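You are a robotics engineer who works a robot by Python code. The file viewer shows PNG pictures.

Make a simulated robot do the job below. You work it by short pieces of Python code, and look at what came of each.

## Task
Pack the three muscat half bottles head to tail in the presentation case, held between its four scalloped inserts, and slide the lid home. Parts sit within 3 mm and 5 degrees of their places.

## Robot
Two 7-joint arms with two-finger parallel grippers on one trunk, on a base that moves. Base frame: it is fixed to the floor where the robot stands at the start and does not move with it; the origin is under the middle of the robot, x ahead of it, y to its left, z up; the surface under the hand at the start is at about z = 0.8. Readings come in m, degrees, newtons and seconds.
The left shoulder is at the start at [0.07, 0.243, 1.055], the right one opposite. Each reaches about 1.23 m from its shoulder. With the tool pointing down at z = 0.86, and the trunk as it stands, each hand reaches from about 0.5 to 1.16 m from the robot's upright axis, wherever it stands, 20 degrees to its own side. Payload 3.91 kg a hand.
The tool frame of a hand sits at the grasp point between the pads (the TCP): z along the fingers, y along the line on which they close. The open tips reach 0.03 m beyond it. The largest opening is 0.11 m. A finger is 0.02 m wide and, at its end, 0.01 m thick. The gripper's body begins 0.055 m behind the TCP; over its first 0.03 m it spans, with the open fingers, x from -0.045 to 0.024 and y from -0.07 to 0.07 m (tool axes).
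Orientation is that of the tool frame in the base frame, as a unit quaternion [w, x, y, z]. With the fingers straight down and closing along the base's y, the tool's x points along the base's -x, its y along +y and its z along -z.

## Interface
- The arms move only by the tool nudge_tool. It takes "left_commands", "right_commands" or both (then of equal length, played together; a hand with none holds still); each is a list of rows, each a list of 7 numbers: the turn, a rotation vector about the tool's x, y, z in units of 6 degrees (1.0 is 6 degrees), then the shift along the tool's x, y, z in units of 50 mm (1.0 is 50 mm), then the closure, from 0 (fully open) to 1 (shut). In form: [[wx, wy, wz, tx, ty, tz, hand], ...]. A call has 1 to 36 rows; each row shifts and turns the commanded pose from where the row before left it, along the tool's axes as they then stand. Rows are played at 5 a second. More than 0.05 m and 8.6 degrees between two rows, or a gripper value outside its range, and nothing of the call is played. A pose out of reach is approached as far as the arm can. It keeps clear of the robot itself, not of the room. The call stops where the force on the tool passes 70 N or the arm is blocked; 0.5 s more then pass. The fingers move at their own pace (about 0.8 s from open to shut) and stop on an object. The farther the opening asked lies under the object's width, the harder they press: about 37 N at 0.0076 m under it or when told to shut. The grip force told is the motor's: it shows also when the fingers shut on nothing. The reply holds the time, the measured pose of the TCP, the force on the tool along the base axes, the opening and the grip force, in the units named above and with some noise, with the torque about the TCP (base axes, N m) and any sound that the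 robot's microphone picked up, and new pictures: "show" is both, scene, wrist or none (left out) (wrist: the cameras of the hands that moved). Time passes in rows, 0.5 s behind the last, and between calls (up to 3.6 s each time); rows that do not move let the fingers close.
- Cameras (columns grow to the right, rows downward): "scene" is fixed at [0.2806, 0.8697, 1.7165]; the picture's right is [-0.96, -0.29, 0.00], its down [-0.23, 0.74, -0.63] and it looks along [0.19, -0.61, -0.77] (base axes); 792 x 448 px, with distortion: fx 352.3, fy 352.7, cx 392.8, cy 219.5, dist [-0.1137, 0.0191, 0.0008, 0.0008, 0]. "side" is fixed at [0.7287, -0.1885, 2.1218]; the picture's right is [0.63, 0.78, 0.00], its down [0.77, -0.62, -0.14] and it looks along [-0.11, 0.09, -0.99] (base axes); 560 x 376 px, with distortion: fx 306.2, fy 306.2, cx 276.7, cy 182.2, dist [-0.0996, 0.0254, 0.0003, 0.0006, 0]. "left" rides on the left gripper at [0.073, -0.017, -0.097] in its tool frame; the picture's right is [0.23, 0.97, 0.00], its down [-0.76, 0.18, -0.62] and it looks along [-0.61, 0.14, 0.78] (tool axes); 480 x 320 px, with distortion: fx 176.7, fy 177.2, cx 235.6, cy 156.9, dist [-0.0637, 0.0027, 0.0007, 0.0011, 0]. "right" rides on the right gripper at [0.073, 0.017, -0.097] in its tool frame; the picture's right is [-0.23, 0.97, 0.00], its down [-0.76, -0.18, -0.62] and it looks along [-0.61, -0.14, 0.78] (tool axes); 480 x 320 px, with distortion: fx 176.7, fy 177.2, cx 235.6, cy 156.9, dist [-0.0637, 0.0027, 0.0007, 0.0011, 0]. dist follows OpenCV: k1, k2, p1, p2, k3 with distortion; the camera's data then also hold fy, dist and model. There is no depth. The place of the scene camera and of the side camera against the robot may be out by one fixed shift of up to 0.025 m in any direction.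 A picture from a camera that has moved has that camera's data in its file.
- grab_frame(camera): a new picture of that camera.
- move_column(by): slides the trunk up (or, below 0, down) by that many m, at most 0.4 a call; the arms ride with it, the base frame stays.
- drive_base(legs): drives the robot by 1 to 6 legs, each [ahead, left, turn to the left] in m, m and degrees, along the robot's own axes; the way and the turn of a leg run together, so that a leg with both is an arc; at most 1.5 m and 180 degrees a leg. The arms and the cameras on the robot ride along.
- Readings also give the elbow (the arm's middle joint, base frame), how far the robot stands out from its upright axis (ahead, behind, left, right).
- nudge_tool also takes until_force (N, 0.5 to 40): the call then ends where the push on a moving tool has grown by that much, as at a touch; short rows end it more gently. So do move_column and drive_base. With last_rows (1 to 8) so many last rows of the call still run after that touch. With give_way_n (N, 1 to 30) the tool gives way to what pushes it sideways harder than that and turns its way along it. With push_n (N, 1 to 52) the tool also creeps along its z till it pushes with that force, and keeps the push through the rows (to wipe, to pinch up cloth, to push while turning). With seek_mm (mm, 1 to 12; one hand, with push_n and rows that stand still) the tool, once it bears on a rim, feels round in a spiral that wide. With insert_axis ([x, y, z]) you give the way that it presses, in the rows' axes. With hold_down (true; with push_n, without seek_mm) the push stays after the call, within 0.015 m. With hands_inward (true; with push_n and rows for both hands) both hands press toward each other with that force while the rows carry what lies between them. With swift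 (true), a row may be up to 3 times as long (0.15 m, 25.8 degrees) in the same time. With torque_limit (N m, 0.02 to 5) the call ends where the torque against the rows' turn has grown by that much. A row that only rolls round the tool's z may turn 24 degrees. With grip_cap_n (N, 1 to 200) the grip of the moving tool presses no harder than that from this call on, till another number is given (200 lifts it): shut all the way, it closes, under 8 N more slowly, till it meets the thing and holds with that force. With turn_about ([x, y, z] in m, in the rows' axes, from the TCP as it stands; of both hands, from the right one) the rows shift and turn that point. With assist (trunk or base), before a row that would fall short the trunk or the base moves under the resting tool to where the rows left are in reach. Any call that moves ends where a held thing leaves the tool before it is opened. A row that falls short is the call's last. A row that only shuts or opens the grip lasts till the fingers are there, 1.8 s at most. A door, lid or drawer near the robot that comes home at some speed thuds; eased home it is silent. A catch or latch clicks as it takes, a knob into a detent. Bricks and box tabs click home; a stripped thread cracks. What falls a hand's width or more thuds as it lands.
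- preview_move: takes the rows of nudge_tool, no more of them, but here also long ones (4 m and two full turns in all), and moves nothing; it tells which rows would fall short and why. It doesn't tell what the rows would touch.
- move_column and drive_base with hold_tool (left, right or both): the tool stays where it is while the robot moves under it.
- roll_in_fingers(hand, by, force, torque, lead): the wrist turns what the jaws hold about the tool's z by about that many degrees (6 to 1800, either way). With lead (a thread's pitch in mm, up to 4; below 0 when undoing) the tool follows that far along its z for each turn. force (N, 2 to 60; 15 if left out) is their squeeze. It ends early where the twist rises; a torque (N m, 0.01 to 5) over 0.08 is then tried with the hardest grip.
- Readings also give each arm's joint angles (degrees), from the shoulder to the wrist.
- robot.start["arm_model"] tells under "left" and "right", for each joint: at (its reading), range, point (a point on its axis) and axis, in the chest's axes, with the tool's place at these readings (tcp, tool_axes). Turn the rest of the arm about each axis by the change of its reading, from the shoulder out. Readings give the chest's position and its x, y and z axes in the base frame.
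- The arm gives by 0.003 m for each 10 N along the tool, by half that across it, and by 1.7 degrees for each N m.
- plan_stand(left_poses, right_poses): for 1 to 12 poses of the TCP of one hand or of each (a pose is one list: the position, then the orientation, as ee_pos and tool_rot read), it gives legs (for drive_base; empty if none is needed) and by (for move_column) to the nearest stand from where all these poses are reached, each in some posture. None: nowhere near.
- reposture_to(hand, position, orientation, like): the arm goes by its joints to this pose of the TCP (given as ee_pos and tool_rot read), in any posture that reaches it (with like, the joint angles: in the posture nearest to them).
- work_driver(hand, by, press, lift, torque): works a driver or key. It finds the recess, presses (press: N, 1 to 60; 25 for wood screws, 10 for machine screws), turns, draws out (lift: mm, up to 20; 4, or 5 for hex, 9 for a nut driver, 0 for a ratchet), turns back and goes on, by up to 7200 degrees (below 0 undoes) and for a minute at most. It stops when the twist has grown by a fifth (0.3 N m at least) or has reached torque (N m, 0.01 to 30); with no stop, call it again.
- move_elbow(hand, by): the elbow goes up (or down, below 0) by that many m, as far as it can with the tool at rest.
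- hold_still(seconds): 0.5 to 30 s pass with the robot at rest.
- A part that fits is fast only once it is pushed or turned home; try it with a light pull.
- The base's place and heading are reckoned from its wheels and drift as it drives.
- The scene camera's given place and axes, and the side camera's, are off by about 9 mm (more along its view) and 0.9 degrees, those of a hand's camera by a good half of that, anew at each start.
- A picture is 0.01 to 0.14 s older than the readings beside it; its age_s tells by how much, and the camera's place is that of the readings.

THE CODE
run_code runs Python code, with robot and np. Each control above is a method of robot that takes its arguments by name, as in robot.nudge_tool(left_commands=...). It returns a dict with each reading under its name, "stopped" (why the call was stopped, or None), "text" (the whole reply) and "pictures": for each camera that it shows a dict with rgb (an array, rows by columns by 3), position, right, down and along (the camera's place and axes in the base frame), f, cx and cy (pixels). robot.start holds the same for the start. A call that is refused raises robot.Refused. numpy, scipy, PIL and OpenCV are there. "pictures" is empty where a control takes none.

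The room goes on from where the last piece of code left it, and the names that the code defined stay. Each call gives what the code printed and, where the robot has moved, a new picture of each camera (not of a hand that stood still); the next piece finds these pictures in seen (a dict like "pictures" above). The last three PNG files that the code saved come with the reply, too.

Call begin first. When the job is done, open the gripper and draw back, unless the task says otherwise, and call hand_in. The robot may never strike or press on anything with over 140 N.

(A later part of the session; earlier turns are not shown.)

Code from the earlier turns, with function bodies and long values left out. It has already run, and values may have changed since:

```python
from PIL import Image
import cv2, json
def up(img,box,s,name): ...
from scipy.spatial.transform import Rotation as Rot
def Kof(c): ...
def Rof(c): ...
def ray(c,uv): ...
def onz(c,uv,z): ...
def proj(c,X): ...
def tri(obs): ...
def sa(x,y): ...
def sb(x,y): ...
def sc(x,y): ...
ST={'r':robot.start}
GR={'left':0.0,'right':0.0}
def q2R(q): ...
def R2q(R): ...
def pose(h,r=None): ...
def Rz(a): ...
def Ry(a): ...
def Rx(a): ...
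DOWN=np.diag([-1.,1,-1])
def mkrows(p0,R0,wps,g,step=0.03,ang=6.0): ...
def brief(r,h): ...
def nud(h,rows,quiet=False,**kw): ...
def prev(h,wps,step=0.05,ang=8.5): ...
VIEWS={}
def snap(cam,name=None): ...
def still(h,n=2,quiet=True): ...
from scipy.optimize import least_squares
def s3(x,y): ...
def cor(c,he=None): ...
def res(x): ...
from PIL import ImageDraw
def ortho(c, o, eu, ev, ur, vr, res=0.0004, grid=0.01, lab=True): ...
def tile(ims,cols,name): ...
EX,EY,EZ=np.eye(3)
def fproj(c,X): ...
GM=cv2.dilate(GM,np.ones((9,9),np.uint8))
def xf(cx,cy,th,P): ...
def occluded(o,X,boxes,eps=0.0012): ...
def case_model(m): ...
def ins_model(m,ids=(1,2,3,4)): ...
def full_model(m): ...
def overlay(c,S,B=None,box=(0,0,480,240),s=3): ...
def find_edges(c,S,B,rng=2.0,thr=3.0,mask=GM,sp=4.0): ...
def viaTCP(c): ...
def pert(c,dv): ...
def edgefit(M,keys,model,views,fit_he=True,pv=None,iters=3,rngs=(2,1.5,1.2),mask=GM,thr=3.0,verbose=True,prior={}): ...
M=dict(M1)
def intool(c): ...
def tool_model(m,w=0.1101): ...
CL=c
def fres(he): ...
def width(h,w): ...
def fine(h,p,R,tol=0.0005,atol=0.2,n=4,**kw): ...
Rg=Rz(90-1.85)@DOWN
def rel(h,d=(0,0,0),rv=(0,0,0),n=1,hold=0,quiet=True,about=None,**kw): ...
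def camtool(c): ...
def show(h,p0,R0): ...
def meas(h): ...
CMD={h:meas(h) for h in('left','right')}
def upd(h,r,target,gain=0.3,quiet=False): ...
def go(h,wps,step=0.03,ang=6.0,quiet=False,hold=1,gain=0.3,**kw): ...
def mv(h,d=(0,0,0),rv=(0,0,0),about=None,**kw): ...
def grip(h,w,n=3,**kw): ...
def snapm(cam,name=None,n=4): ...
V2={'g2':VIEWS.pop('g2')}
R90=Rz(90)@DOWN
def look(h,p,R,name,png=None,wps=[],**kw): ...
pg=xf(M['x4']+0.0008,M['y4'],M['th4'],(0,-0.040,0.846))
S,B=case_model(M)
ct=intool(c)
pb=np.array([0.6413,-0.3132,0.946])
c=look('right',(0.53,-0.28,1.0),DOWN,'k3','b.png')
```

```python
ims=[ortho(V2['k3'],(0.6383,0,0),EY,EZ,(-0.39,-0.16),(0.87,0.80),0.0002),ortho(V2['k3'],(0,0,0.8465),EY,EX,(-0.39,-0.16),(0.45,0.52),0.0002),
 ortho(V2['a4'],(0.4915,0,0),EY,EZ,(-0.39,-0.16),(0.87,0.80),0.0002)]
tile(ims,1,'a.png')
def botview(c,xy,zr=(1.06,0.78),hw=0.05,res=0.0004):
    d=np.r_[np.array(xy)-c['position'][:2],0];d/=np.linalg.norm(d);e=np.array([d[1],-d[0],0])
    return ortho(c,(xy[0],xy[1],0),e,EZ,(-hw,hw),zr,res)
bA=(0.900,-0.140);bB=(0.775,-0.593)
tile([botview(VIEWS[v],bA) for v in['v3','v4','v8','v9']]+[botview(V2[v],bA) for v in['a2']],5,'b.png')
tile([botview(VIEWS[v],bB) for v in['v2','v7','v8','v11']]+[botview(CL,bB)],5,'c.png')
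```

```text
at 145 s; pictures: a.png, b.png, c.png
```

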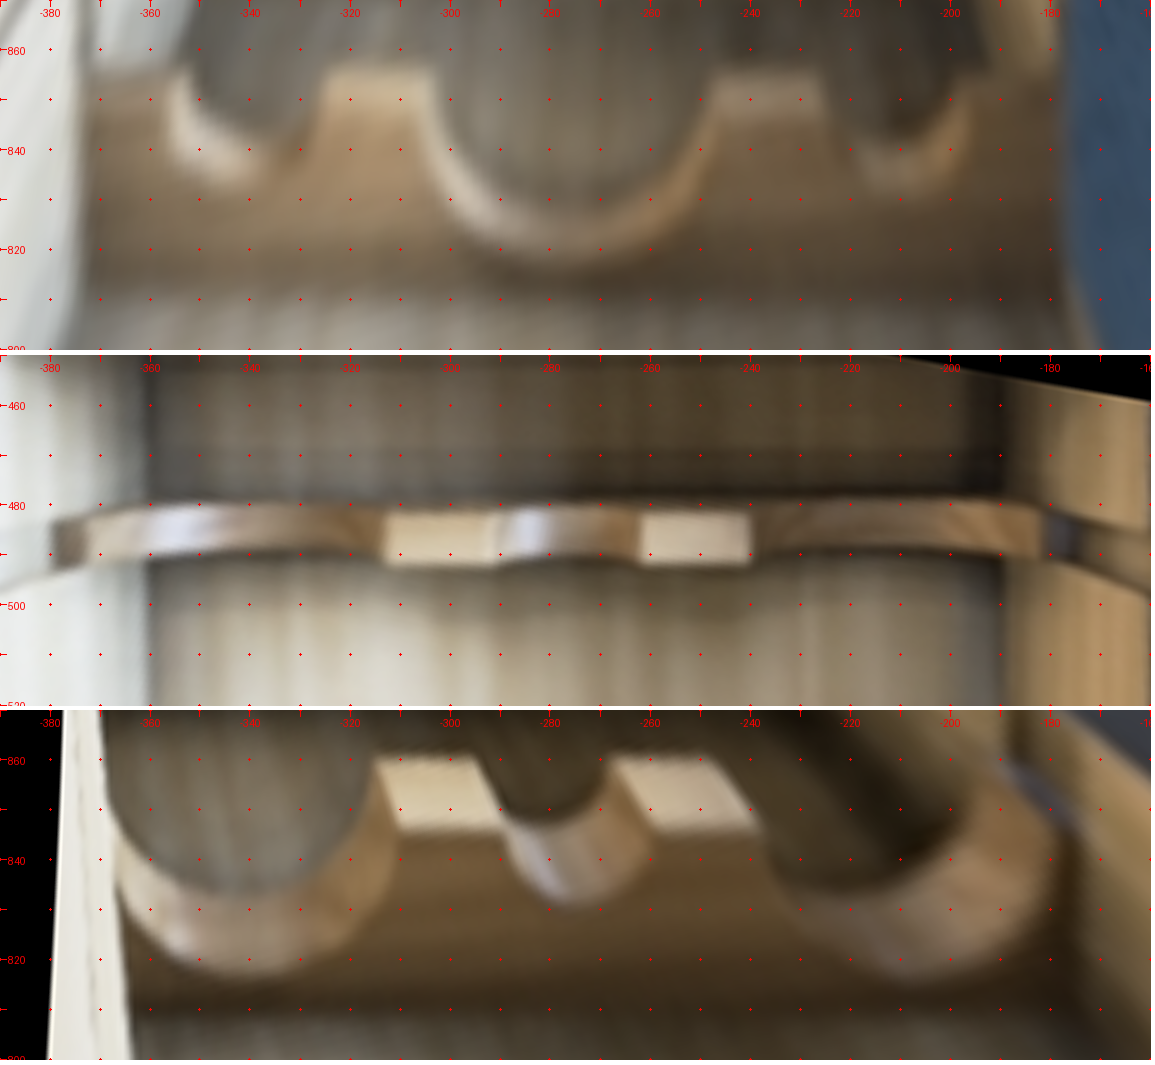

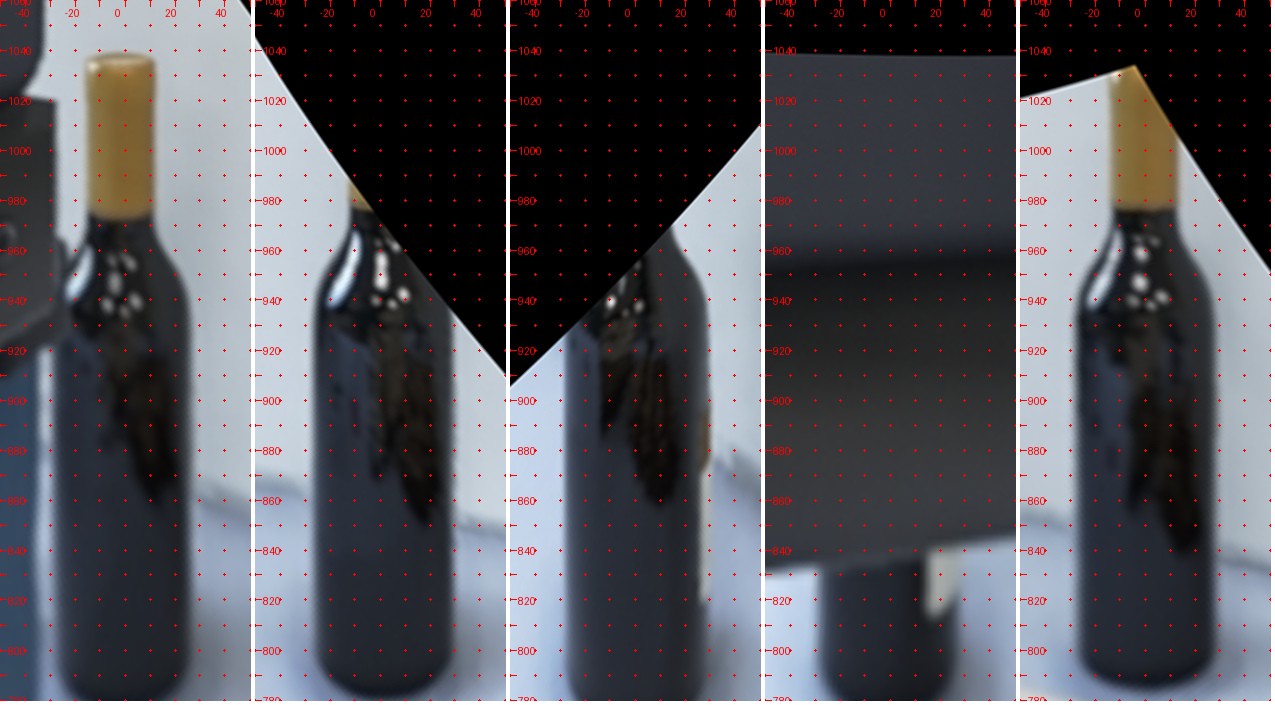

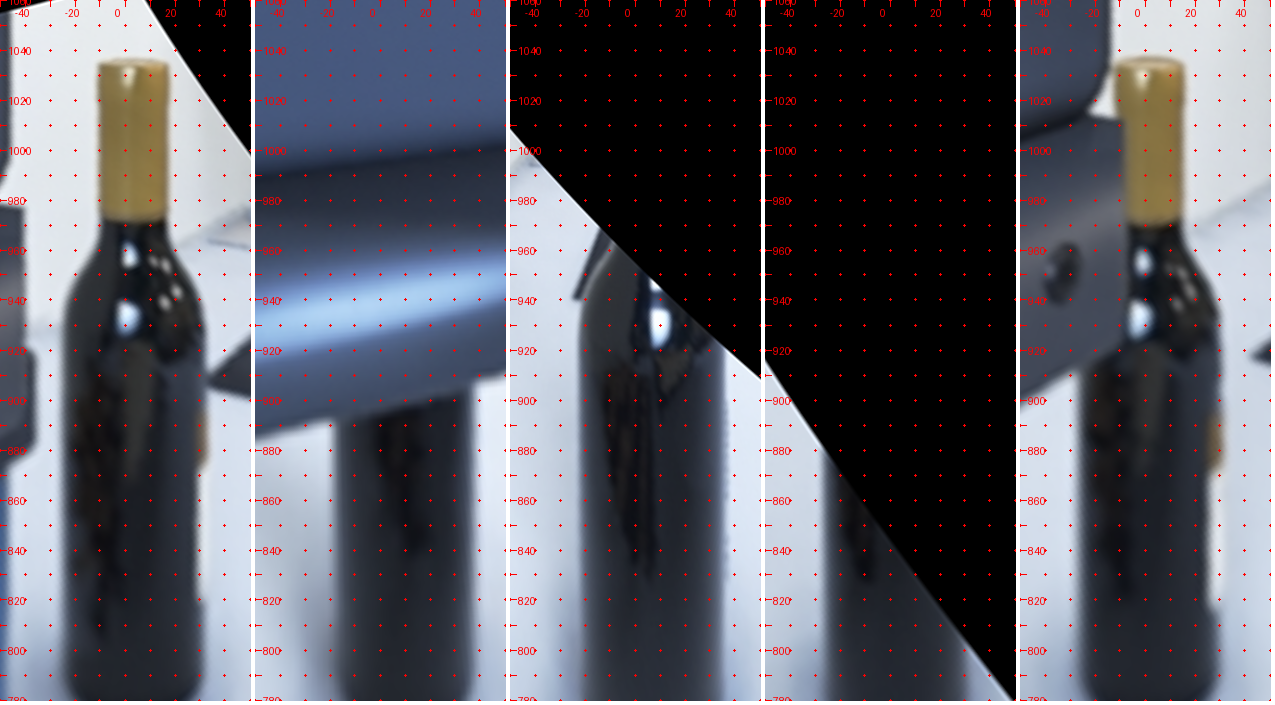

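```python
AM=robot.start['arm_model']
def fk(h,q,r=None):
    r=r or ST['r'];m=AM[h];R=np.eye(3);t=np.zeros(3);pts=[]
    for i in range(7):
        p=np.array(m['point'][i]);a=np.array(m['axis'][i]);a=a/np.linalg.norm(a)
        pts.append(R@p+t);Ri=Rot.from_rotvec(a*np.radians(q[i]-m['at'][i])).as_matrix()
        t=t+R@(p-Ri@p);R=R@Ri
    C=np.array(r['chest axes']).T;c0=np.array(r['chest position'])
    return C@(R@np.array(m['tcp'])+t)+c0,C@R@np.array(m['tool_axes']).T,np.array([C@p+c0 for p in pts])
p,R,pts=fk('right',ST['r']['right_joint angles']);print(p,pose('right')[0],Rot.from_matrix(R@pose('right')[1].T).as_rotvec(degrees=True),pts[3],ST['r']['right_elbow'])
def ik(h,p,R,q0=None,elb=None,wq=0.02):
    q0=np.array(ST['r'][h+'_joint angles'] if q0 is None else q0,float);lim=np.array(AM[h]['range'])
    def f(q):
        pp,RR,pts=fk(h,q);o=[(pp-p)*100,Rot.from_matrix(RR@R.T).as_rotvec()*30,np.radians(q-q0)*wq]
        if elb is not None:o.append([(pts[3,2]-elb)*3])
        return np.concatenate(o)
    s=least_squares(f,np.clip(q0,lim[:,0]+2,lim[:,1]-2),bounds=(lim[:,0]+1,lim[:,1]-1))
    pp,RR,pts=fk(h,s.x);return s.x.round(0),round(float(np.linalg.norm(s.fun[:6])),2),pts[3].round(2),pts[5].round(2)
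CMD['left']=meas('left')
go('left',[((0.80,0.184,1.16),DOWN)],step=0.02)
r=robot.move_elbow(hand='left',by=0.25);ST['r']=r;print(r['left_elbow'],r['left_joint angles'],r['stopped'])
CMD['left']=meas('left')
go('left',[((0.66,0.25,1.2),DOWN)],step=0.02);print(ST['r']['left_elbow'],ST['r']['left_joint angles'])
```

```text
[ 0.5179 -0.2788  1.0048] [ 0.5291 -0.2789  0.9987] [-0.1607 -0.3651  0.1537] [ 0.2272 -0.6374  1.3912] [0.2294, -0.6395, 1.3918]
err [-1.9 -0.2  1.5] [0.24 0.07 0.08] [147s] left p=[0.7982 0.1842 1.1618] z=[-0.002  0.004 -1.   ] y=[-0.002  1.     0.004] F=[0.2, -0.4, 0.7] T=[-0.01, 0.01, -0.03] w=0.11 gf=0.0 stop=None
[0.384, 0.4647, 1.4402] [144.2, 26.9, -139.2, 91.2, 137.2, -77.1, 37.4] None
err [-0.3  0.7 -1.4] [-0.29 -0.22 -0.02] [152s] left p=[0.6608 0.2504 1.1988] z=[ 0.004 -0.006 -1.   ] y=[ 0.     1.    -0.006] F=[-0.8, 0.4, 0.8] T=[-0.01, 0.0, -0.01] w=0.11 gf=0.1 stop=None
[0.3116, 0.6206, 1.3631] [144.7, 47.5, -122.2, 108.3, 125.7, -90.4, 50.8]
at 152 s; pictures: scene, left, side
```

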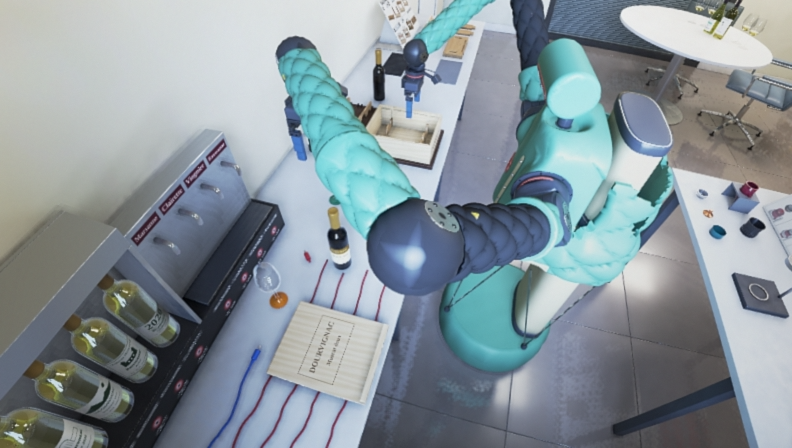

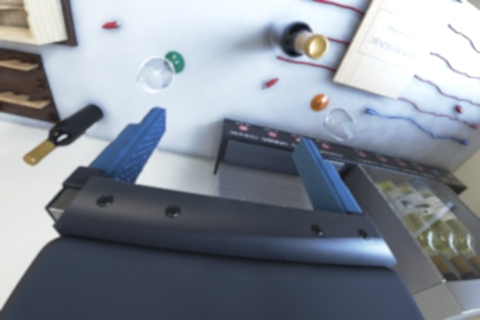

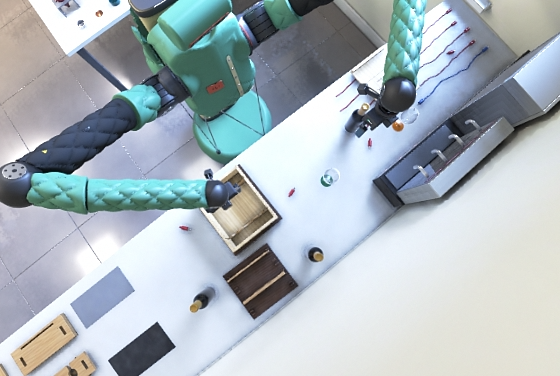

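```python
c=look('left',(0.50,0.62,1.05),DOWN,'l1','a.png',wps=[((0.50,0.60,1.2),DOWN)]);print(ST['r']['left_elbow'],ST['r']['left_joint angles'])
c=look('left',(0.47,0.76,0.97),Rx(-25)@Rz(-90)@DOWN,'l2','b.png');print(ST['r']['left_elbow'],ST['r']['left_joint angles'])
c=look('left',(0.40,0.62,0.96),Ry(-20)@DOWN,'l3','c.png');print(ST['r']['left_elbow'],ST['r']['left_joint angles'])
```

```text
!! far from target
err [ 16.2 -51.7 147.7] [-0.33 -0.15  0.04] [156s] left p=[0.5161 0.5689 1.198 ] z=[ 0.002 -0.006 -1.   ] y=[ 0.     1.    -0.006] F=[0.2, 0.1, 0.4] T=[-0.01, 0.01, -0.02] w=0.11 gf=0.2 stop=None
   >> left hand out of reach, approached as far as the arm can: row 12 (row 12: joint 1, 6 at its end (1 is at the shoulder); short by 0.006 m and 0.0 degrees)
[0.1179, 0.771, 1.1583] [168.9, 81.2, -135.5, 112.5, 112.7, -115.8, 32.2]
!! far from target
err [  39.4 -156.5  185. ] [15.6  15.84 71.64] [157s] left p=[0.5091 0.6033 1.1556] z=[ 0.057 -0.077 -0.995] y=[ 0.291  0.955 -0.057] F=[-0.5, 1.0, 0.4] T=[0.0, -0.01, 0.03] w=0.11 gf=0.2 stop=None
   >> left hand out of reach, approached as far as the arm can: row 4 (row 4: joint 1, 6 at its end (1 is at the shoulder); short by 0.02 m and 6.0 degrees)
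[0.1032, 0.782, 1.0809] [167.6, 89.5, -133.2, 113.4, 108.1, -115.8, 12.3]
err [-0.1 -0.2 -0.6] [-0.18  0.03  0.17] [161s] left p=[0.3996 0.6204 0.9599] z=[ 0.343 -0.004 -0.939] y=[-0.001  1.    -0.004] F=[-0.6, -0.2, 0.5] T=[0.0, 0.03, 0.01] w=0.11 gf=0.1 stop=None
[-0.102, 0.7396, 0.9216] [126.2, 117.6, -101.8, 135.2, 86.7, -96.9, 18.4]
at 161 s; pictures: scene, left, side, a.png, b.png, c.png
```

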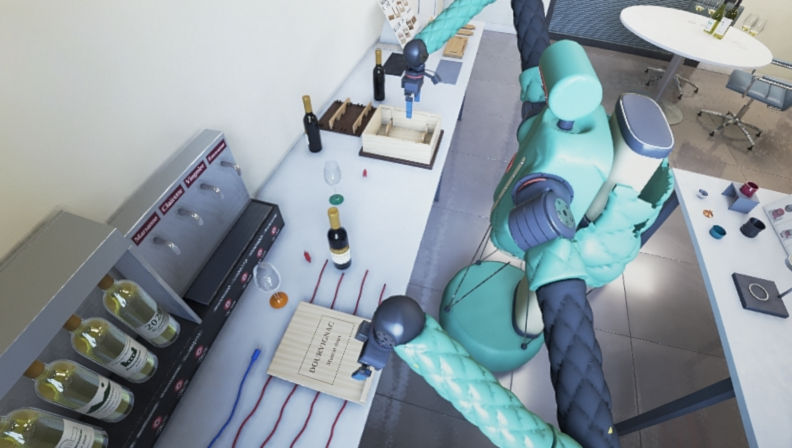

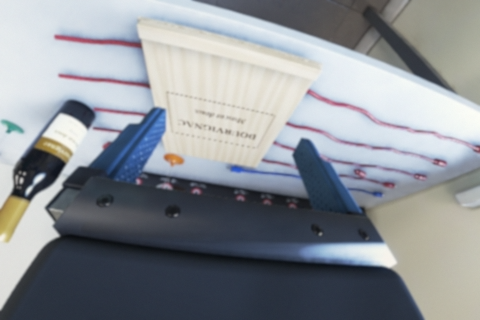

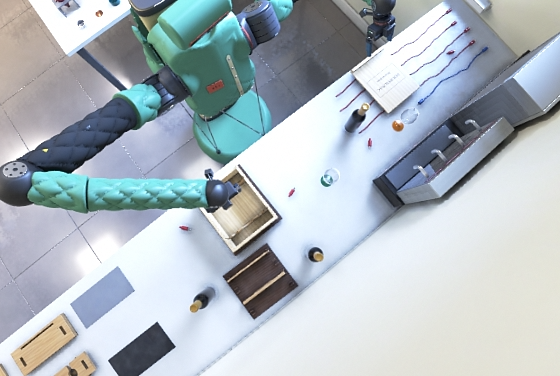

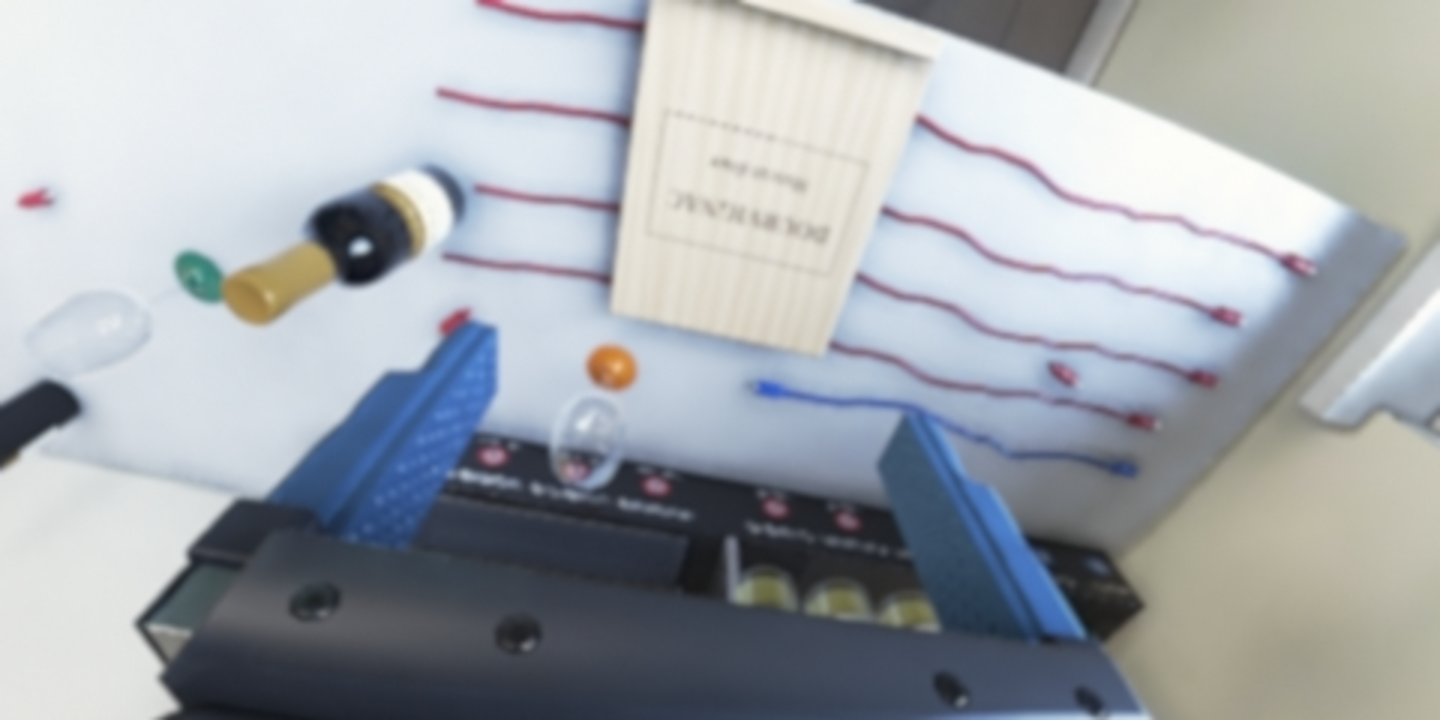

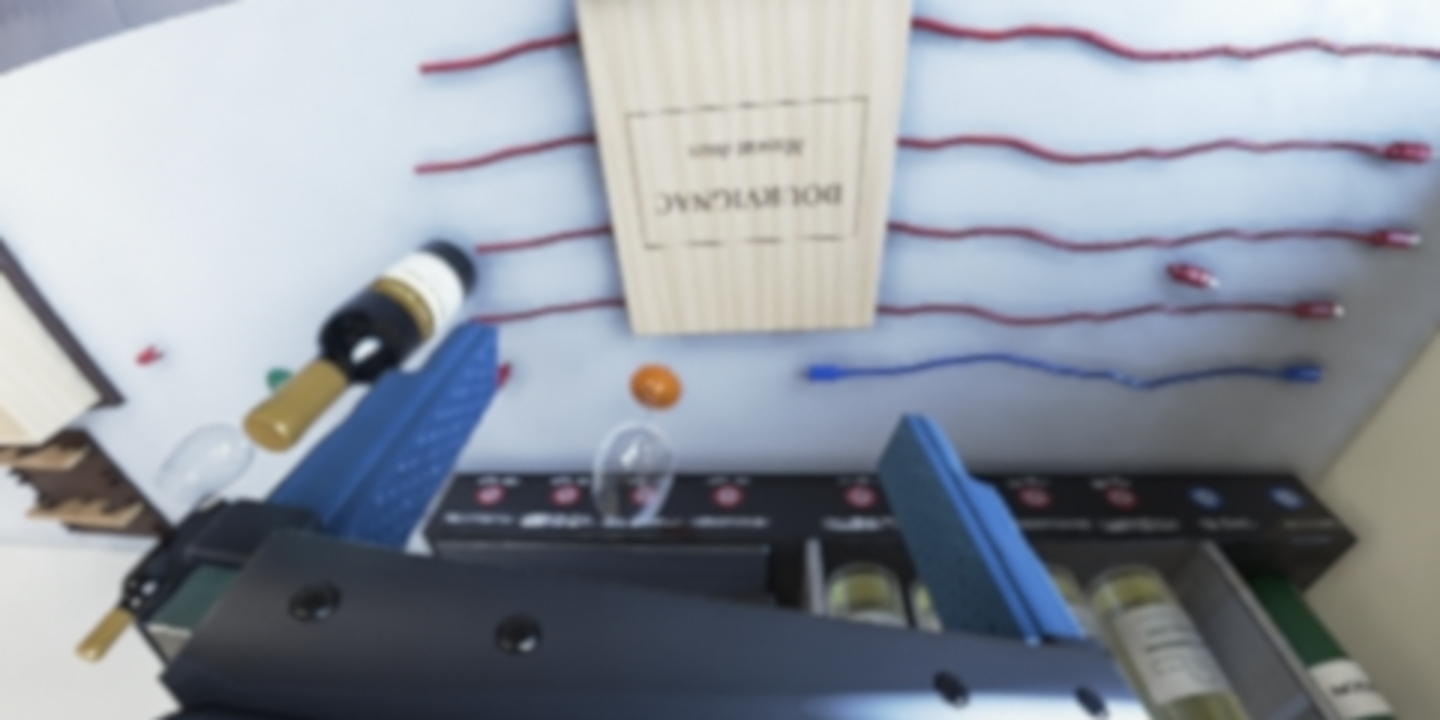

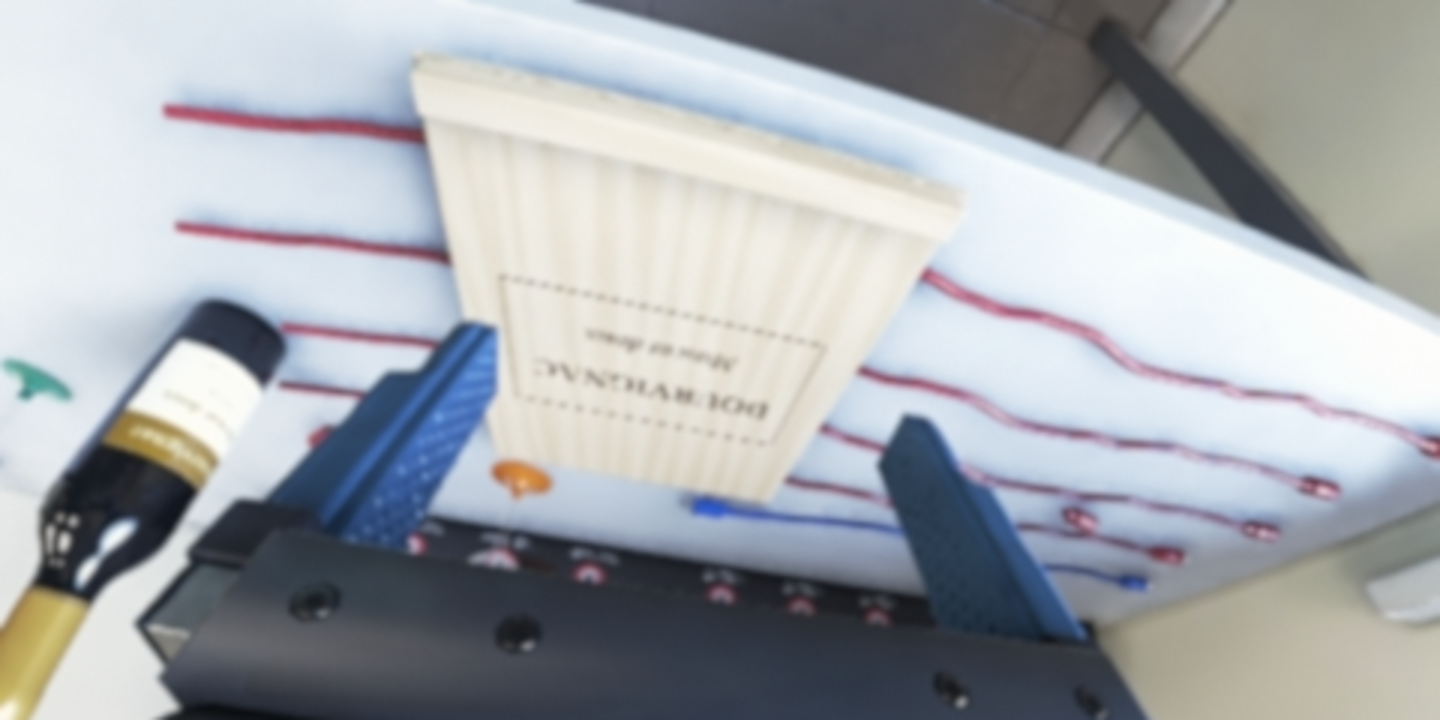

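```python
def fk(h,q,r=None):
    r=r or ST['r'];m=AM[h];R=np.eye(3);t=np.zeros(3);pts=[]
    for i in range(7):
        p=np.array(m['point'][i]);a=np.array(m['axis'][i]);a=a/np.linalg.norm(a)
        pts.append(R@p+t);Ri=Rot.from_rotvec(a*np.radians(q[i]-m['at'][i])).as_matrix()
        t=t+R@(p-Ri@p);R=R@Ri
    C=np.array(r['chest axes']).T;c0=np.array(r['chest position'])
    return C@(R@np.array(m['tcp'])+t)+c0,C@R@np.array(m['tool_axes']).T,np.array([C@p+c0 for p in pts])
for h in('left','right'):
    print(fk(h,robot.start[h+'_joint angles'],robot.start)[0]-robot.start[h+'_ee_pos'],fk(h,ST['r'][h+'_joint angles'])[0]-pose(h)[0])
print(ST['r']['chest axes'],ST['r']['right_joint angles'])
_go=go
class Short(Exception): pass
def go(h,wps,check=True,**kw):
    r=_go(h,wps,**kw)
    if 'out of reach' in r['text']: raise Short(r['text'].split('\n')[-1])
    return r
def prev(h,wps,step=0.05,ang=8.5):
    p,R=CMD[h]; W=[];Rl=R
    for a,b in wps:
        Rl=Rl if b is None else b; W.append((np.array(a,float),Rl))
    k=1
    while True:
        rows=mkrows(p,R,W,GR[h],step*k,ang*k)
        if len(rows)<=36:break
        k*=1.3
    r=robot.preview_move(**{h+'_commands':rows}); print(len(rows),r['text']); return r
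def Rside(psi,al):  # camera above, tool z along azimuth psi, pitched down by al
    return Rz(psi)@Ry(al)@np.array([[0,0,1.],[0,-1,0],[1,0,0]])
print(Rside(0,0),np.linalg.det(Rside(0,0)))
al=12
RL=Ry(90)@Rside(47,al);RR=Ry(90)@Rside(-47,al);RM=Rz(180)@Ry(90)@Rside(0,al)
print(RL,RR,RM,sep='\n')
q=ST['r']['right_joint angles']
for nm,p,R in[('grasp8',(0.75,-0.6,0.89),Rside(8,al)),('grasp47',(0.75,-0.6,0.89),Rside(47,al)),('RL',(0.535,-0.228,0.863),RL),('RR',(0.535,-0.325,0.863),RR),('RM',(0.6,-0.276,0.865),RM)]:
    for j7 in(-140,0,140):
        for elb in(1.1,1.3):
            print(nm,j7,elb,*ik('right',np.array(p),R,list(q[:6])+[j7],elb))
```

```text
[-0.0097  0.0026  0.0088] [-0.008   0.0011  0.004 ]
[-0.0098  0.0024  0.0094] [-0.0091  0.0011  0.0077]
[[1.0, 0.0, -0.0038], [0.0, 1.0, -0.0016], [0.0038, 0.0016, 1.0]] [-21.0, 131.3, 27.5, 134.0, 119.5, -64.7, 55.2]
[[ 0.  0.  1.]
 [ 0. -1.  0.]
 [ 1.  0.  0.]] 1.0
[[ 0.9781  0.     -0.2079]
 [ 0.1521 -0.682   0.7154]
 [-0.1418 -0.7314 -0.6671]]
[[ 0.9781 -0.     -0.2079]
 [-0.1521 -0.682  -0.7154]
 [-0.1418  0.7314 -0.6671]]
[[-0.9781  0.      0.2079]
 [ 0.      1.     -0.    ]
 [-0.2079  0.     -0.9781]]
grasp8 -140 1.1 [ 131.   89. -146.  112.  -12.  -15.  -80.] 0.0 [ 0.11 -0.78  1.05] [ 0.57 -0.63  0.93]
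grasp8 -140 1.3 [ 131.   89. -146.  112.  -12.  -15.  -80.] 0.02 [ 0.11 -0.78  1.05] [ 0.57 -0.63  0.93]
grasp8 0 1.1 [-22.  96.   2. 112. -27. -17. -60.] 0.0 [ 0.12 -0.78  1.1 ] [ 0.57 -0.63  0.93]
grasp8 0 1.3 [-29. 124. -12. 112. -55. -38. -10.] 0.0 [ 0.24 -0.69  1.3 ] [ 0.57 -0.63  0.93]
grasp8 140 1.1 [-22.  96.   2. 112. 152.  17. 120.] 0.0 [ 0.12 -0.78  1.1 ] [ 0.57 -0.63  0.93]
grasp8 140 1.3 [-29. 124. -12. 112. 125.  38. 170.] 0.0 [ 0.24 -0.69  1.3 ] [ 0.57 -0.63  0.93]
grasp47 -140 1.1 [ -46.   98.   26.   95.   11.   37. -108.] 0.0 [ 0.15 -0.77  1.1 ] [ 0.62 -0.74  0.93]
grasp47 -140 1.3 [ -38.  129.  -13.   95.   65.   59. -143.] 0.0 [ 0.29 -0.67  1.3 ] [ 0.62 -0.74  0.93]
grasp47 0 1.1 [ -46.   98.   26.   95.   11.   37. -108.] 0.0 [ 0.15 -0.77  1.1 ] [ 0.62 -0.74  0.93]
grasp47 0 1.3 [ -38.  129.  -13.   95.   65.   58. -143.] 0.0 [ 0.29 -0.67  1.3 ] [ 0.62 -0.74  0.93]
grasp47 140 1.1 [ 25.  83. -34.  95. 163. -38.  94.] 0.02 [ 0.13 -0.77  1.  ] [ 0.62 -0.74  0.93]
grasp47 140 1.3 [ 26.  83. -34.  95. 163. -38.  94.] 0.05 [ 0.13 -0.77  1.  ] [ 0.62 -0.74  0.93]
RL -140 1.1 [ -65.  111.   52.  127.  137.  -50. -155.] 0.0 [ 0.27 -0.74  1.13] [ 0.57 -0.36  0.99]
RL -140 1.3 [ -45.  121.   27.  127.  155.  -42. -171.] 0.01 [ 0.29 -0.69  1.24] [ 0.57 -0.36  0.99]
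RL 0 1.1 [ -65.  111.   52.  127.  137.  -50. -155.] 0.0 [ 0.27 -0.74  1.13] [ 0.57 -0.36  0.99]
RL 0 1.3 [ -45.  121.   27.  127.  155.  -42. -171.] 0.01 [ 0.29 -0.69  1.24] [ 0.57 -0.36  0.99]
RL 140 1.1 [-42. 125.  18. 127. 163. -40. 171.] 4.52 [ 0.3  -0.68  1.27] [ 0.57 -0.38  0.97]
RL 140 1.3 [-42. 125.  18. 127. 163. -40. 171.] 4.52 [ 0.3  -0.68  1.27] [ 0.57 -0.38  0.97]
RR -140 1.1 [ -65.  133.   52.  129.   93. -113.  -99.] 0.0 [ 0.43 -0.62  1.2 ] [ 0.57 -0.19  0.99]
RR -140 1.3 [ -53.  142.   36.  129.   98.  -99. -101.] 0.0 [ 0.43 -0.56  1.3 ] [ 0.57 -0.19  0.99]
RR 0 1.1 [ -65.  133.   52.  129.   93. -113.  -99.] 0.0 [ 0.43 -0.62  1.2 ] [ 0.57 -0.19  0.99]
RR 0 1.3 [ -53.  142.   36.  129.   98.  -99. -101.] 0.0 [ 0.43 -0.56  1.3 ] [ 0.57 -0.19  0.99]
RR 140 1.1 [-24. 146.  -6. 121. 135. -51. 171.] 33.02 [ 0.28 -0.54  1.45] [ 0.6  -0.45  1.08]
RR 140 1.3 [-24. 146.  -6. 121. 135. -51. 171.] 33.02 [ 0.28 -0.54  1.45] [ 0.6  -0.45  1.08]
RM -140 1.1 [ -65.  118.   60.  131.  -97.   72. -111.] 0.0 [ 0.32 -0.7   1.16] [ 0.56 -0.28  1.05]
RM -140 1.3 [ -43.  129.   32.  131.  -92.   54. -110.] 0.0 [ 0.33 -0.64  1.3 ] [ 0.56 -0.28  1.05]
RM 0 1.1 [-65. 118.  60. 131.  83. -72.  69.] 0.0 [ 0.32 -0.7   1.16] [ 0.56 -0.28  1.05]
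RM 0 1.3 [-43. 129.  32. 131.  88. -54.  70.] 0.0 [ 0.33 -0.64  1.3 ] [ 0.56 -0.28  1.05]
RM 140 1.1 [-65. 118.  60. 131.  83. -72.  69.] 0.0 [ 0.32 -0.7   1.16] [ 0.56 -0.28  1.05]
RM 140 1.3 [-43. 129.  32. 131.  88. -54.  70.] 0.0 [ 0.33 -0.64  1.3 ] [ 0.56 -0.28  1.05]
at 161 s; pictures: none, as the robot has not moved
```

```python
def jpath(h,q0,q1,extra=None,n=9):
    for t in np.linspace(0,1,n):
        p,R,pts=fk(h,np.array(q0)*(1-t)+np.array(q1)*t);print(round(t,2),p.round(2),'z',R[:,2].round(2),'x',R[:,0].round(2),'elb',pts[3].round(2))
def repo(h,p,R,like):
    r=robot.reposture_to(hand=h,position=[float(x) for x in p],orientation=[float(x) for x in R2q(R)],like=[float(x) for x in like]);ST['r']=r
    upd(h,r,(np.array(p,float),R),0.5);print(r[h+'_joint angles'],r[h+'_elbow']);return r
def J(h='right'): print(ST['r'][h+'_joint angles'],ST['r'][h+'_elbow'])
go('right',[((0.55,-0.35,1.12),DOWN),((0.60,-0.58,1.17),DOWN)]);J()
q1=ik('right',np.array((0.66,-0.61,1.17)),Rside(8,al),[-29,124,-12,112,-55,-38,-10],1.32);print(q1)
jpath('right',ST['r']['right_joint angles'],q1[0])
```

```text
err [-1.1  0.2  0.7] [-0.25 -0.21 -0.3 ] [165s] right p=[ 0.5987 -0.5804  1.171 ] z=[ 0.004 -0.004 -1.   ] y=[ 0.006  1.    -0.004] F=[-0.2, -0.5, 0.1] T=[0.0, 0.03, -0.02] w=0.1098 gf=0.1 stop=None
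[-3.7, 114.8, 18.5, 104.9, 117.4, -96.0, 21.5] [0.1198, -0.7271, 1.2899]
(array([ 22., 122., -27., 119.,  -6.,  -5., -57.]), 0.0, array([-0.01, -0.71,  1.32]), array([ 0.48, -0.64,  1.21]))
0.0 [ 0.59 -0.58  1.18] z [ 0.01 -0.   -1.  ] x [-1.    0.   -0.01] elb [ 0.11 -0.73  1.29]
0.12 [ 0.62 -0.62  1.17] z [ 0.24 -0.21 -0.95] x [-0.96 -0.18 -0.21] elb [ 0.1  -0.72  1.3 ]
0.25 [ 0.65 -0.66  1.18] z [ 0.45 -0.38 -0.81] x [-0.86 -0.44 -0.27] elb [ 0.09 -0.72  1.31]
0.38 [ 0.68 -0.68  1.2 ] z [ 0.63 -0.47 -0.61] x [-0.7  -0.69 -0.18] elb [ 0.07 -0.72  1.31]
0.5 [ 0.69 -0.69  1.22] z [ 0.78 -0.48 -0.41] x [-0.5  -0.87  0.05] elb [ 0.06 -0.72  1.32]
0.62 [ 0.7  -0.68  1.23] z [ 0.89 -0.39 -0.23] x [-0.28 -0.88  0.38] elb [ 0.04 -0.72  1.32]
0.75 [ 0.7  -0.66  1.23] z [ 0.96 -0.23 -0.13] x [-0.08 -0.72  0.69] elb [ 0.03 -0.71  1.32]
0.88 [ 0.68 -0.64  1.21] z [ 0.99 -0.04 -0.12] x [ 0.1  -0.39  0.91] elb [ 0.01 -0.71  1.32]
1.0 [ 0.66 -0.62  1.17] z [ 0.97  0.13 -0.21] x [0.21 0.02 0.98] elb [-0.01 -0.71  1.32]
at 165 s; pictures: scene, right, side
```

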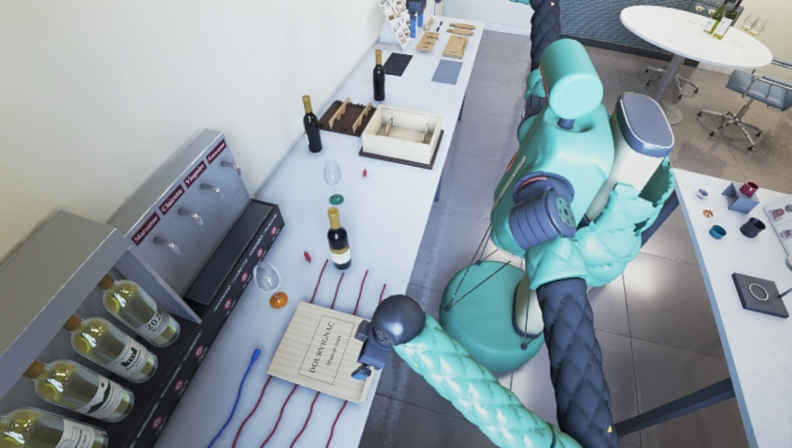

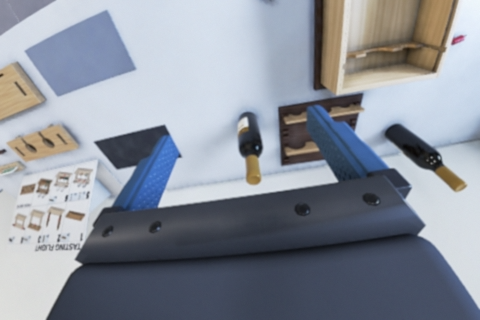

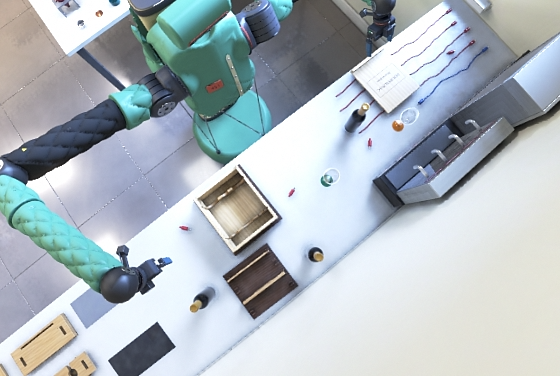

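```python
c=snapm('right','b0')
q1=ik('right',np.array((0.66,-0.61,1.17)),Rside(8,al),[0,135,-12,119,-55,-30,-10],1.42);print(q1)
repo('right',(0.66,-0.61,1.17),Rside(8,al),q1[0])
prev('right',[((0.64,-0.62,1.0),Rside(8,al)),((0.64,-0.62,0.92),Rside(8,al))])
c=look('right',(0.62,-0.625,1.02),Rside(8,al),'b1','a.png');J()
```

```text
(array([ 12., 134., -28., 119., -66., -16.,  11.]), 0.0, array([ 0.02, -0.64,  1.42]), array([ 0.48, -0.64,  1.21]))
err [ 1.   0.9 -0.1] [0.12 0.01 0.25] [171s] right p=[ 0.6601 -0.6093  1.1702] z=[ 0.968  0.14  -0.207] y=[ 0.143 -0.99  -0.002] F=[-0.1, -0.1, -0.2] T=[0.0, -0.01, -0.02] w=0.1098 gf=0.1 stop=None
[15.5, 131.6, -28.2, 120.1, -64.5, -12.6, 7.4] [0.0072, -0.6584, 1.3959]
6 every row is in reach
err [ 0.4 -0.2  0.8] [ 0.09 -0.01  0.07] [173s] right p=[ 0.6195 -0.6254  1.0208] z=[ 0.969  0.138 -0.207] y=[ 0.14  -0.99  -0.002] F=[0.0, 0.2, 0.3] T=[-0.01, -0.01, -0.02] w=0.1098 gf=0.1 stop=None
[10.7, 128.0, -40.1, 125.1, -64.6, -28.0, -2.4] [0.0359, -0.6834, 1.3708]
at 173 s; pictures: scene, right, side, a.png
```

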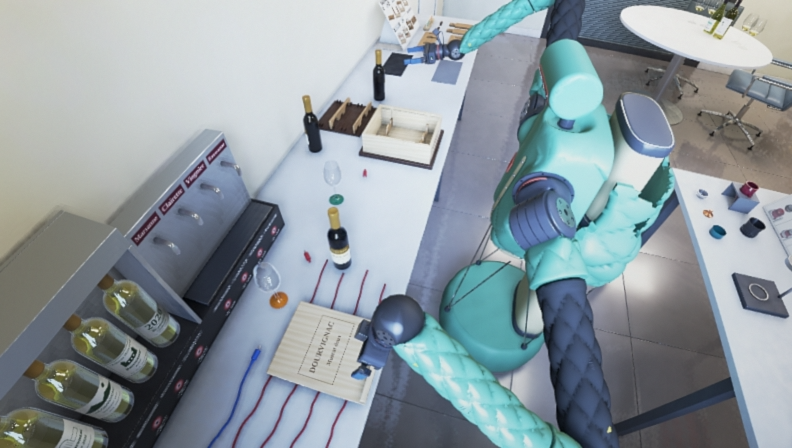

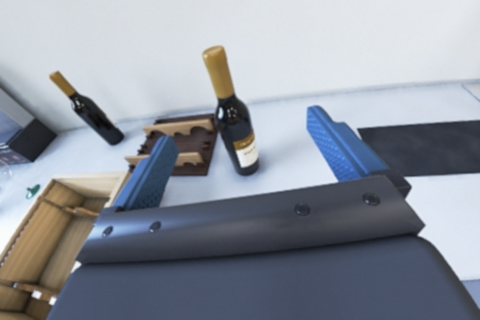

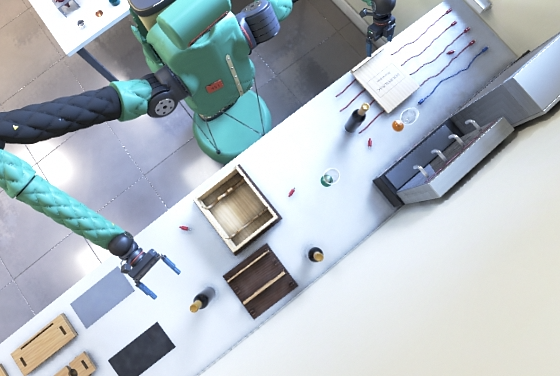

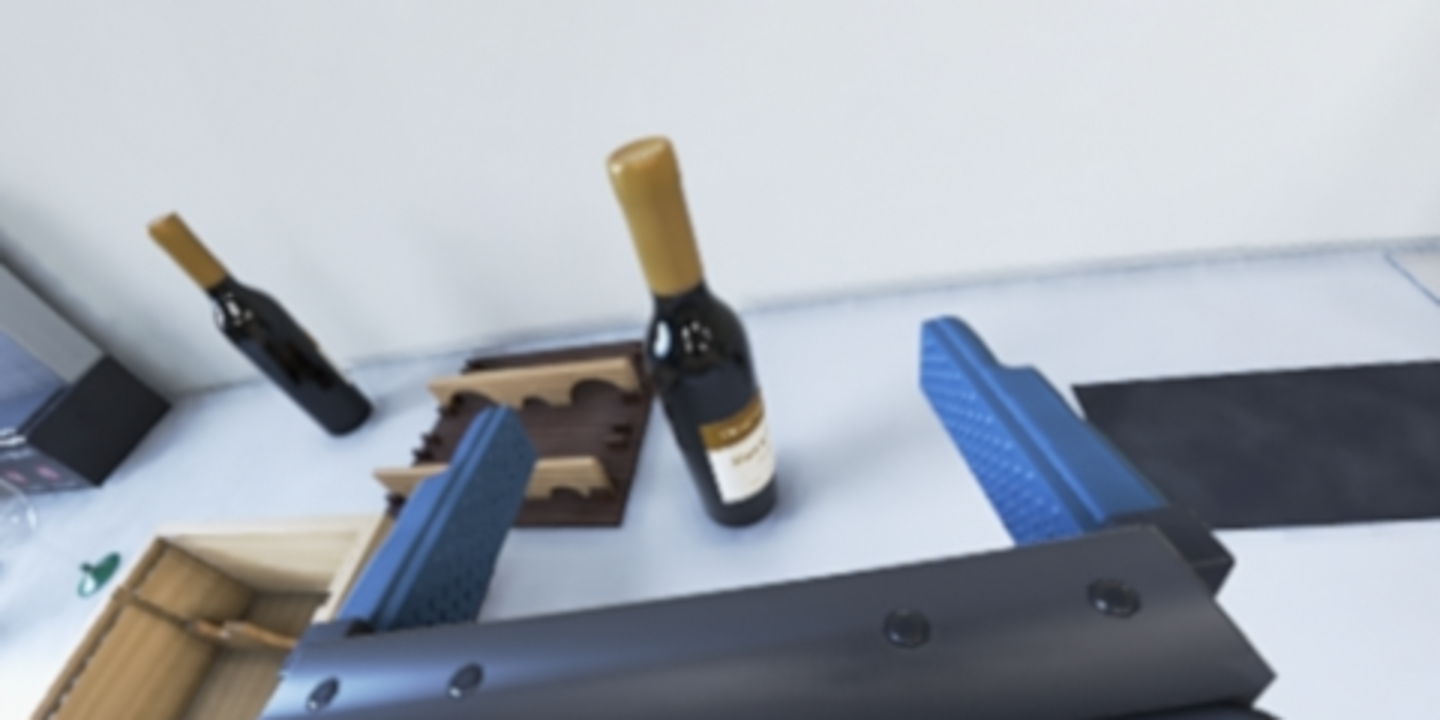

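```python
bB=np.array([0.767,-0.600])
def around(b,psi,d,z): return np.array([b[0]-d*np.cos(np.radians(psi)),b[1]-d*np.sin(np.radians(psi)),z])
c=look('right',around(bB,50,0.10,0.94),Rside(50,al),'b2',wps=[(around(bB,30,0.13,0.98),Rside(30,al))]);J()
c=look('right',around(bB,8,0.10,0.93),Rside(8,al),'b3',wps=[(around(bB,30,0.11,0.94),Rside(30,al))]);J()
def sil(c,xy,r,z0,z1):
    d=c['position'][:2]-np.array(xy);D=np.linalg.norm(d);a=np.arctan2(d[1],d[0]);b=np.arccos(min(1,r/D));o=[]
    for s in(-1,1):
        p=np.array(xy)+r*np.array([np.cos(a+s*b),np.sin(a+s*b)]);o.append(np.array([[*p,z0],[*p,z1]]))
    return o
def fitbottle(views,xy,rng=(6,3,1.5),parts=((0.028,0.815,0.925),(0.0135,0.98,1.02)),free_r=True,mask=GM):
    x=np.array([*xy]+[p[0] for p in parts])
    for g in rng:
        E=[]
        for c0 in views:
            c=cor(c0);S={}
            for j,(r,z0,z1) in enumerate(parts):
                for s,seg in enumerate(sil(c,x[:2],x[2+j],z0,z1)):S[(j,s)]=seg
            E.append((c,find_edges(c,S,[],g,6,mask)))
        def res(x):
            o=[]
            for c,e in E:
                S={(j,s):seg for j,(r,z0,z1) in enumerate(parts) for s,seg in enumerate(sil(c,x[:2],x[2+j],z0,z1))}
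                if e:
                    X=np.array([S[k][0]+t*(S[k][1]-S[k][0]) for k,t,p,n,gg in e]);o.append(((fproj(c,X)-np.array([q[2] for q in e]))*np.array([q[3] for q in e])).sum(1))
            o.append((x[2:]-[p[0] for p in parts])*(300 if free_r else 30000));o.append((x[:2]-xy)*20)
            return np.concatenate(o)
        s=least_squares(res,x,loss='soft_l1',f_scale=0.5,x_scale=0.001);x=s.x
    print('bottle',x,'n',[len(e) for c,e in E],'med',np.median(np.abs(s.fun)).round(2));return x
x=fitbottle([V2[v] for v in('b0','b1','b2','b3')],bB);bB=x[:2]
def unroll(c,xy,r=0.028,ar=(0,360),zr=(0.92,0.80),res=0.0003):
    c=cor(c);A=np.radians(np.arange(ar[0],ar[1],0.4));Z=np.arange(zr[0],zr[1],-res);A,Z=np.meshgrid(A,Z)
    X=np.stack([xy[0]+r*np.cos(A),xy[1]+r*np.sin(A),Z],-1);uv=fproj(c,X).astype(np.float32)
    vis=((c['position']-X)[...,0]*np.cos(A)+(c['position']-X)[...,1]*np.sin(A))>0
    im=cv2.remap(c['rgb'],uv[...,0],uv[...,1],cv2.INTER_CUBIC);im[~vis]=(0,60,0);im=Image.fromarray(im);d=ImageDraw.Draw(im)
    for a in range(int(ar[0]),int(ar[1]),10):
        px=(a-ar[0])/0.4;d.line([(px,0),(px,8)],fill=(255,0,0));d.line([(px,im.height/2-3),(px,im.height/2+3)],fill=(255,0,0))
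        if a%20==0:d.text((px-8,10),str(a),fill=(255,255,0))
    return im
tile([unroll(V2[v],bB,ar=(120,330)) for v in('b0','b1','b2','b3')],2,'a.png')
tile([botview(V2[v],bB) for v in('b0','b1','b2','b3')],4,'b.png')
```

```text
err [ 0.4 -0.9  0.5] [-0.2   0.14 -0.06] [176s] right p=[ 0.7015 -0.6786  0.9404] z=[ 0.629  0.748 -0.213] y=[ 0.766 -0.643  0.   ] F=[-0.2, -0.2, -0.4] T=[0.01, 0.0, 0.0] w=0.1098 gf=0.0 stop=None
[-20.1, 119.4, -20.9, 92.7, -136.0, -59.1, 51.0] [0.1879, -0.7189, 1.2833]
err [0.2 0.3 0.5] [ 0.08 -0.02 -0.08] [178s] right p=[ 0.6668 -0.6137  0.9305] z=[ 0.969  0.135 -0.207] y=[ 0.137 -0.991 -0.002] F=[-0.7, 0.3, 0.2] T=[0.02, -0.01, 0.03] w=0.1098 gf=0.1 stop=None
[4.9, 114.0, -33.9, 121.1, -53.9, -26.3, -22.5] [0.0846, -0.7459, 1.2559]
bottle [ 0.7594 -0.6069  0.0298  0.0059] n [3, 15, 27, 19] med 0.16
at 178 s; pictures: scene, right, side, a.png, b.png
```

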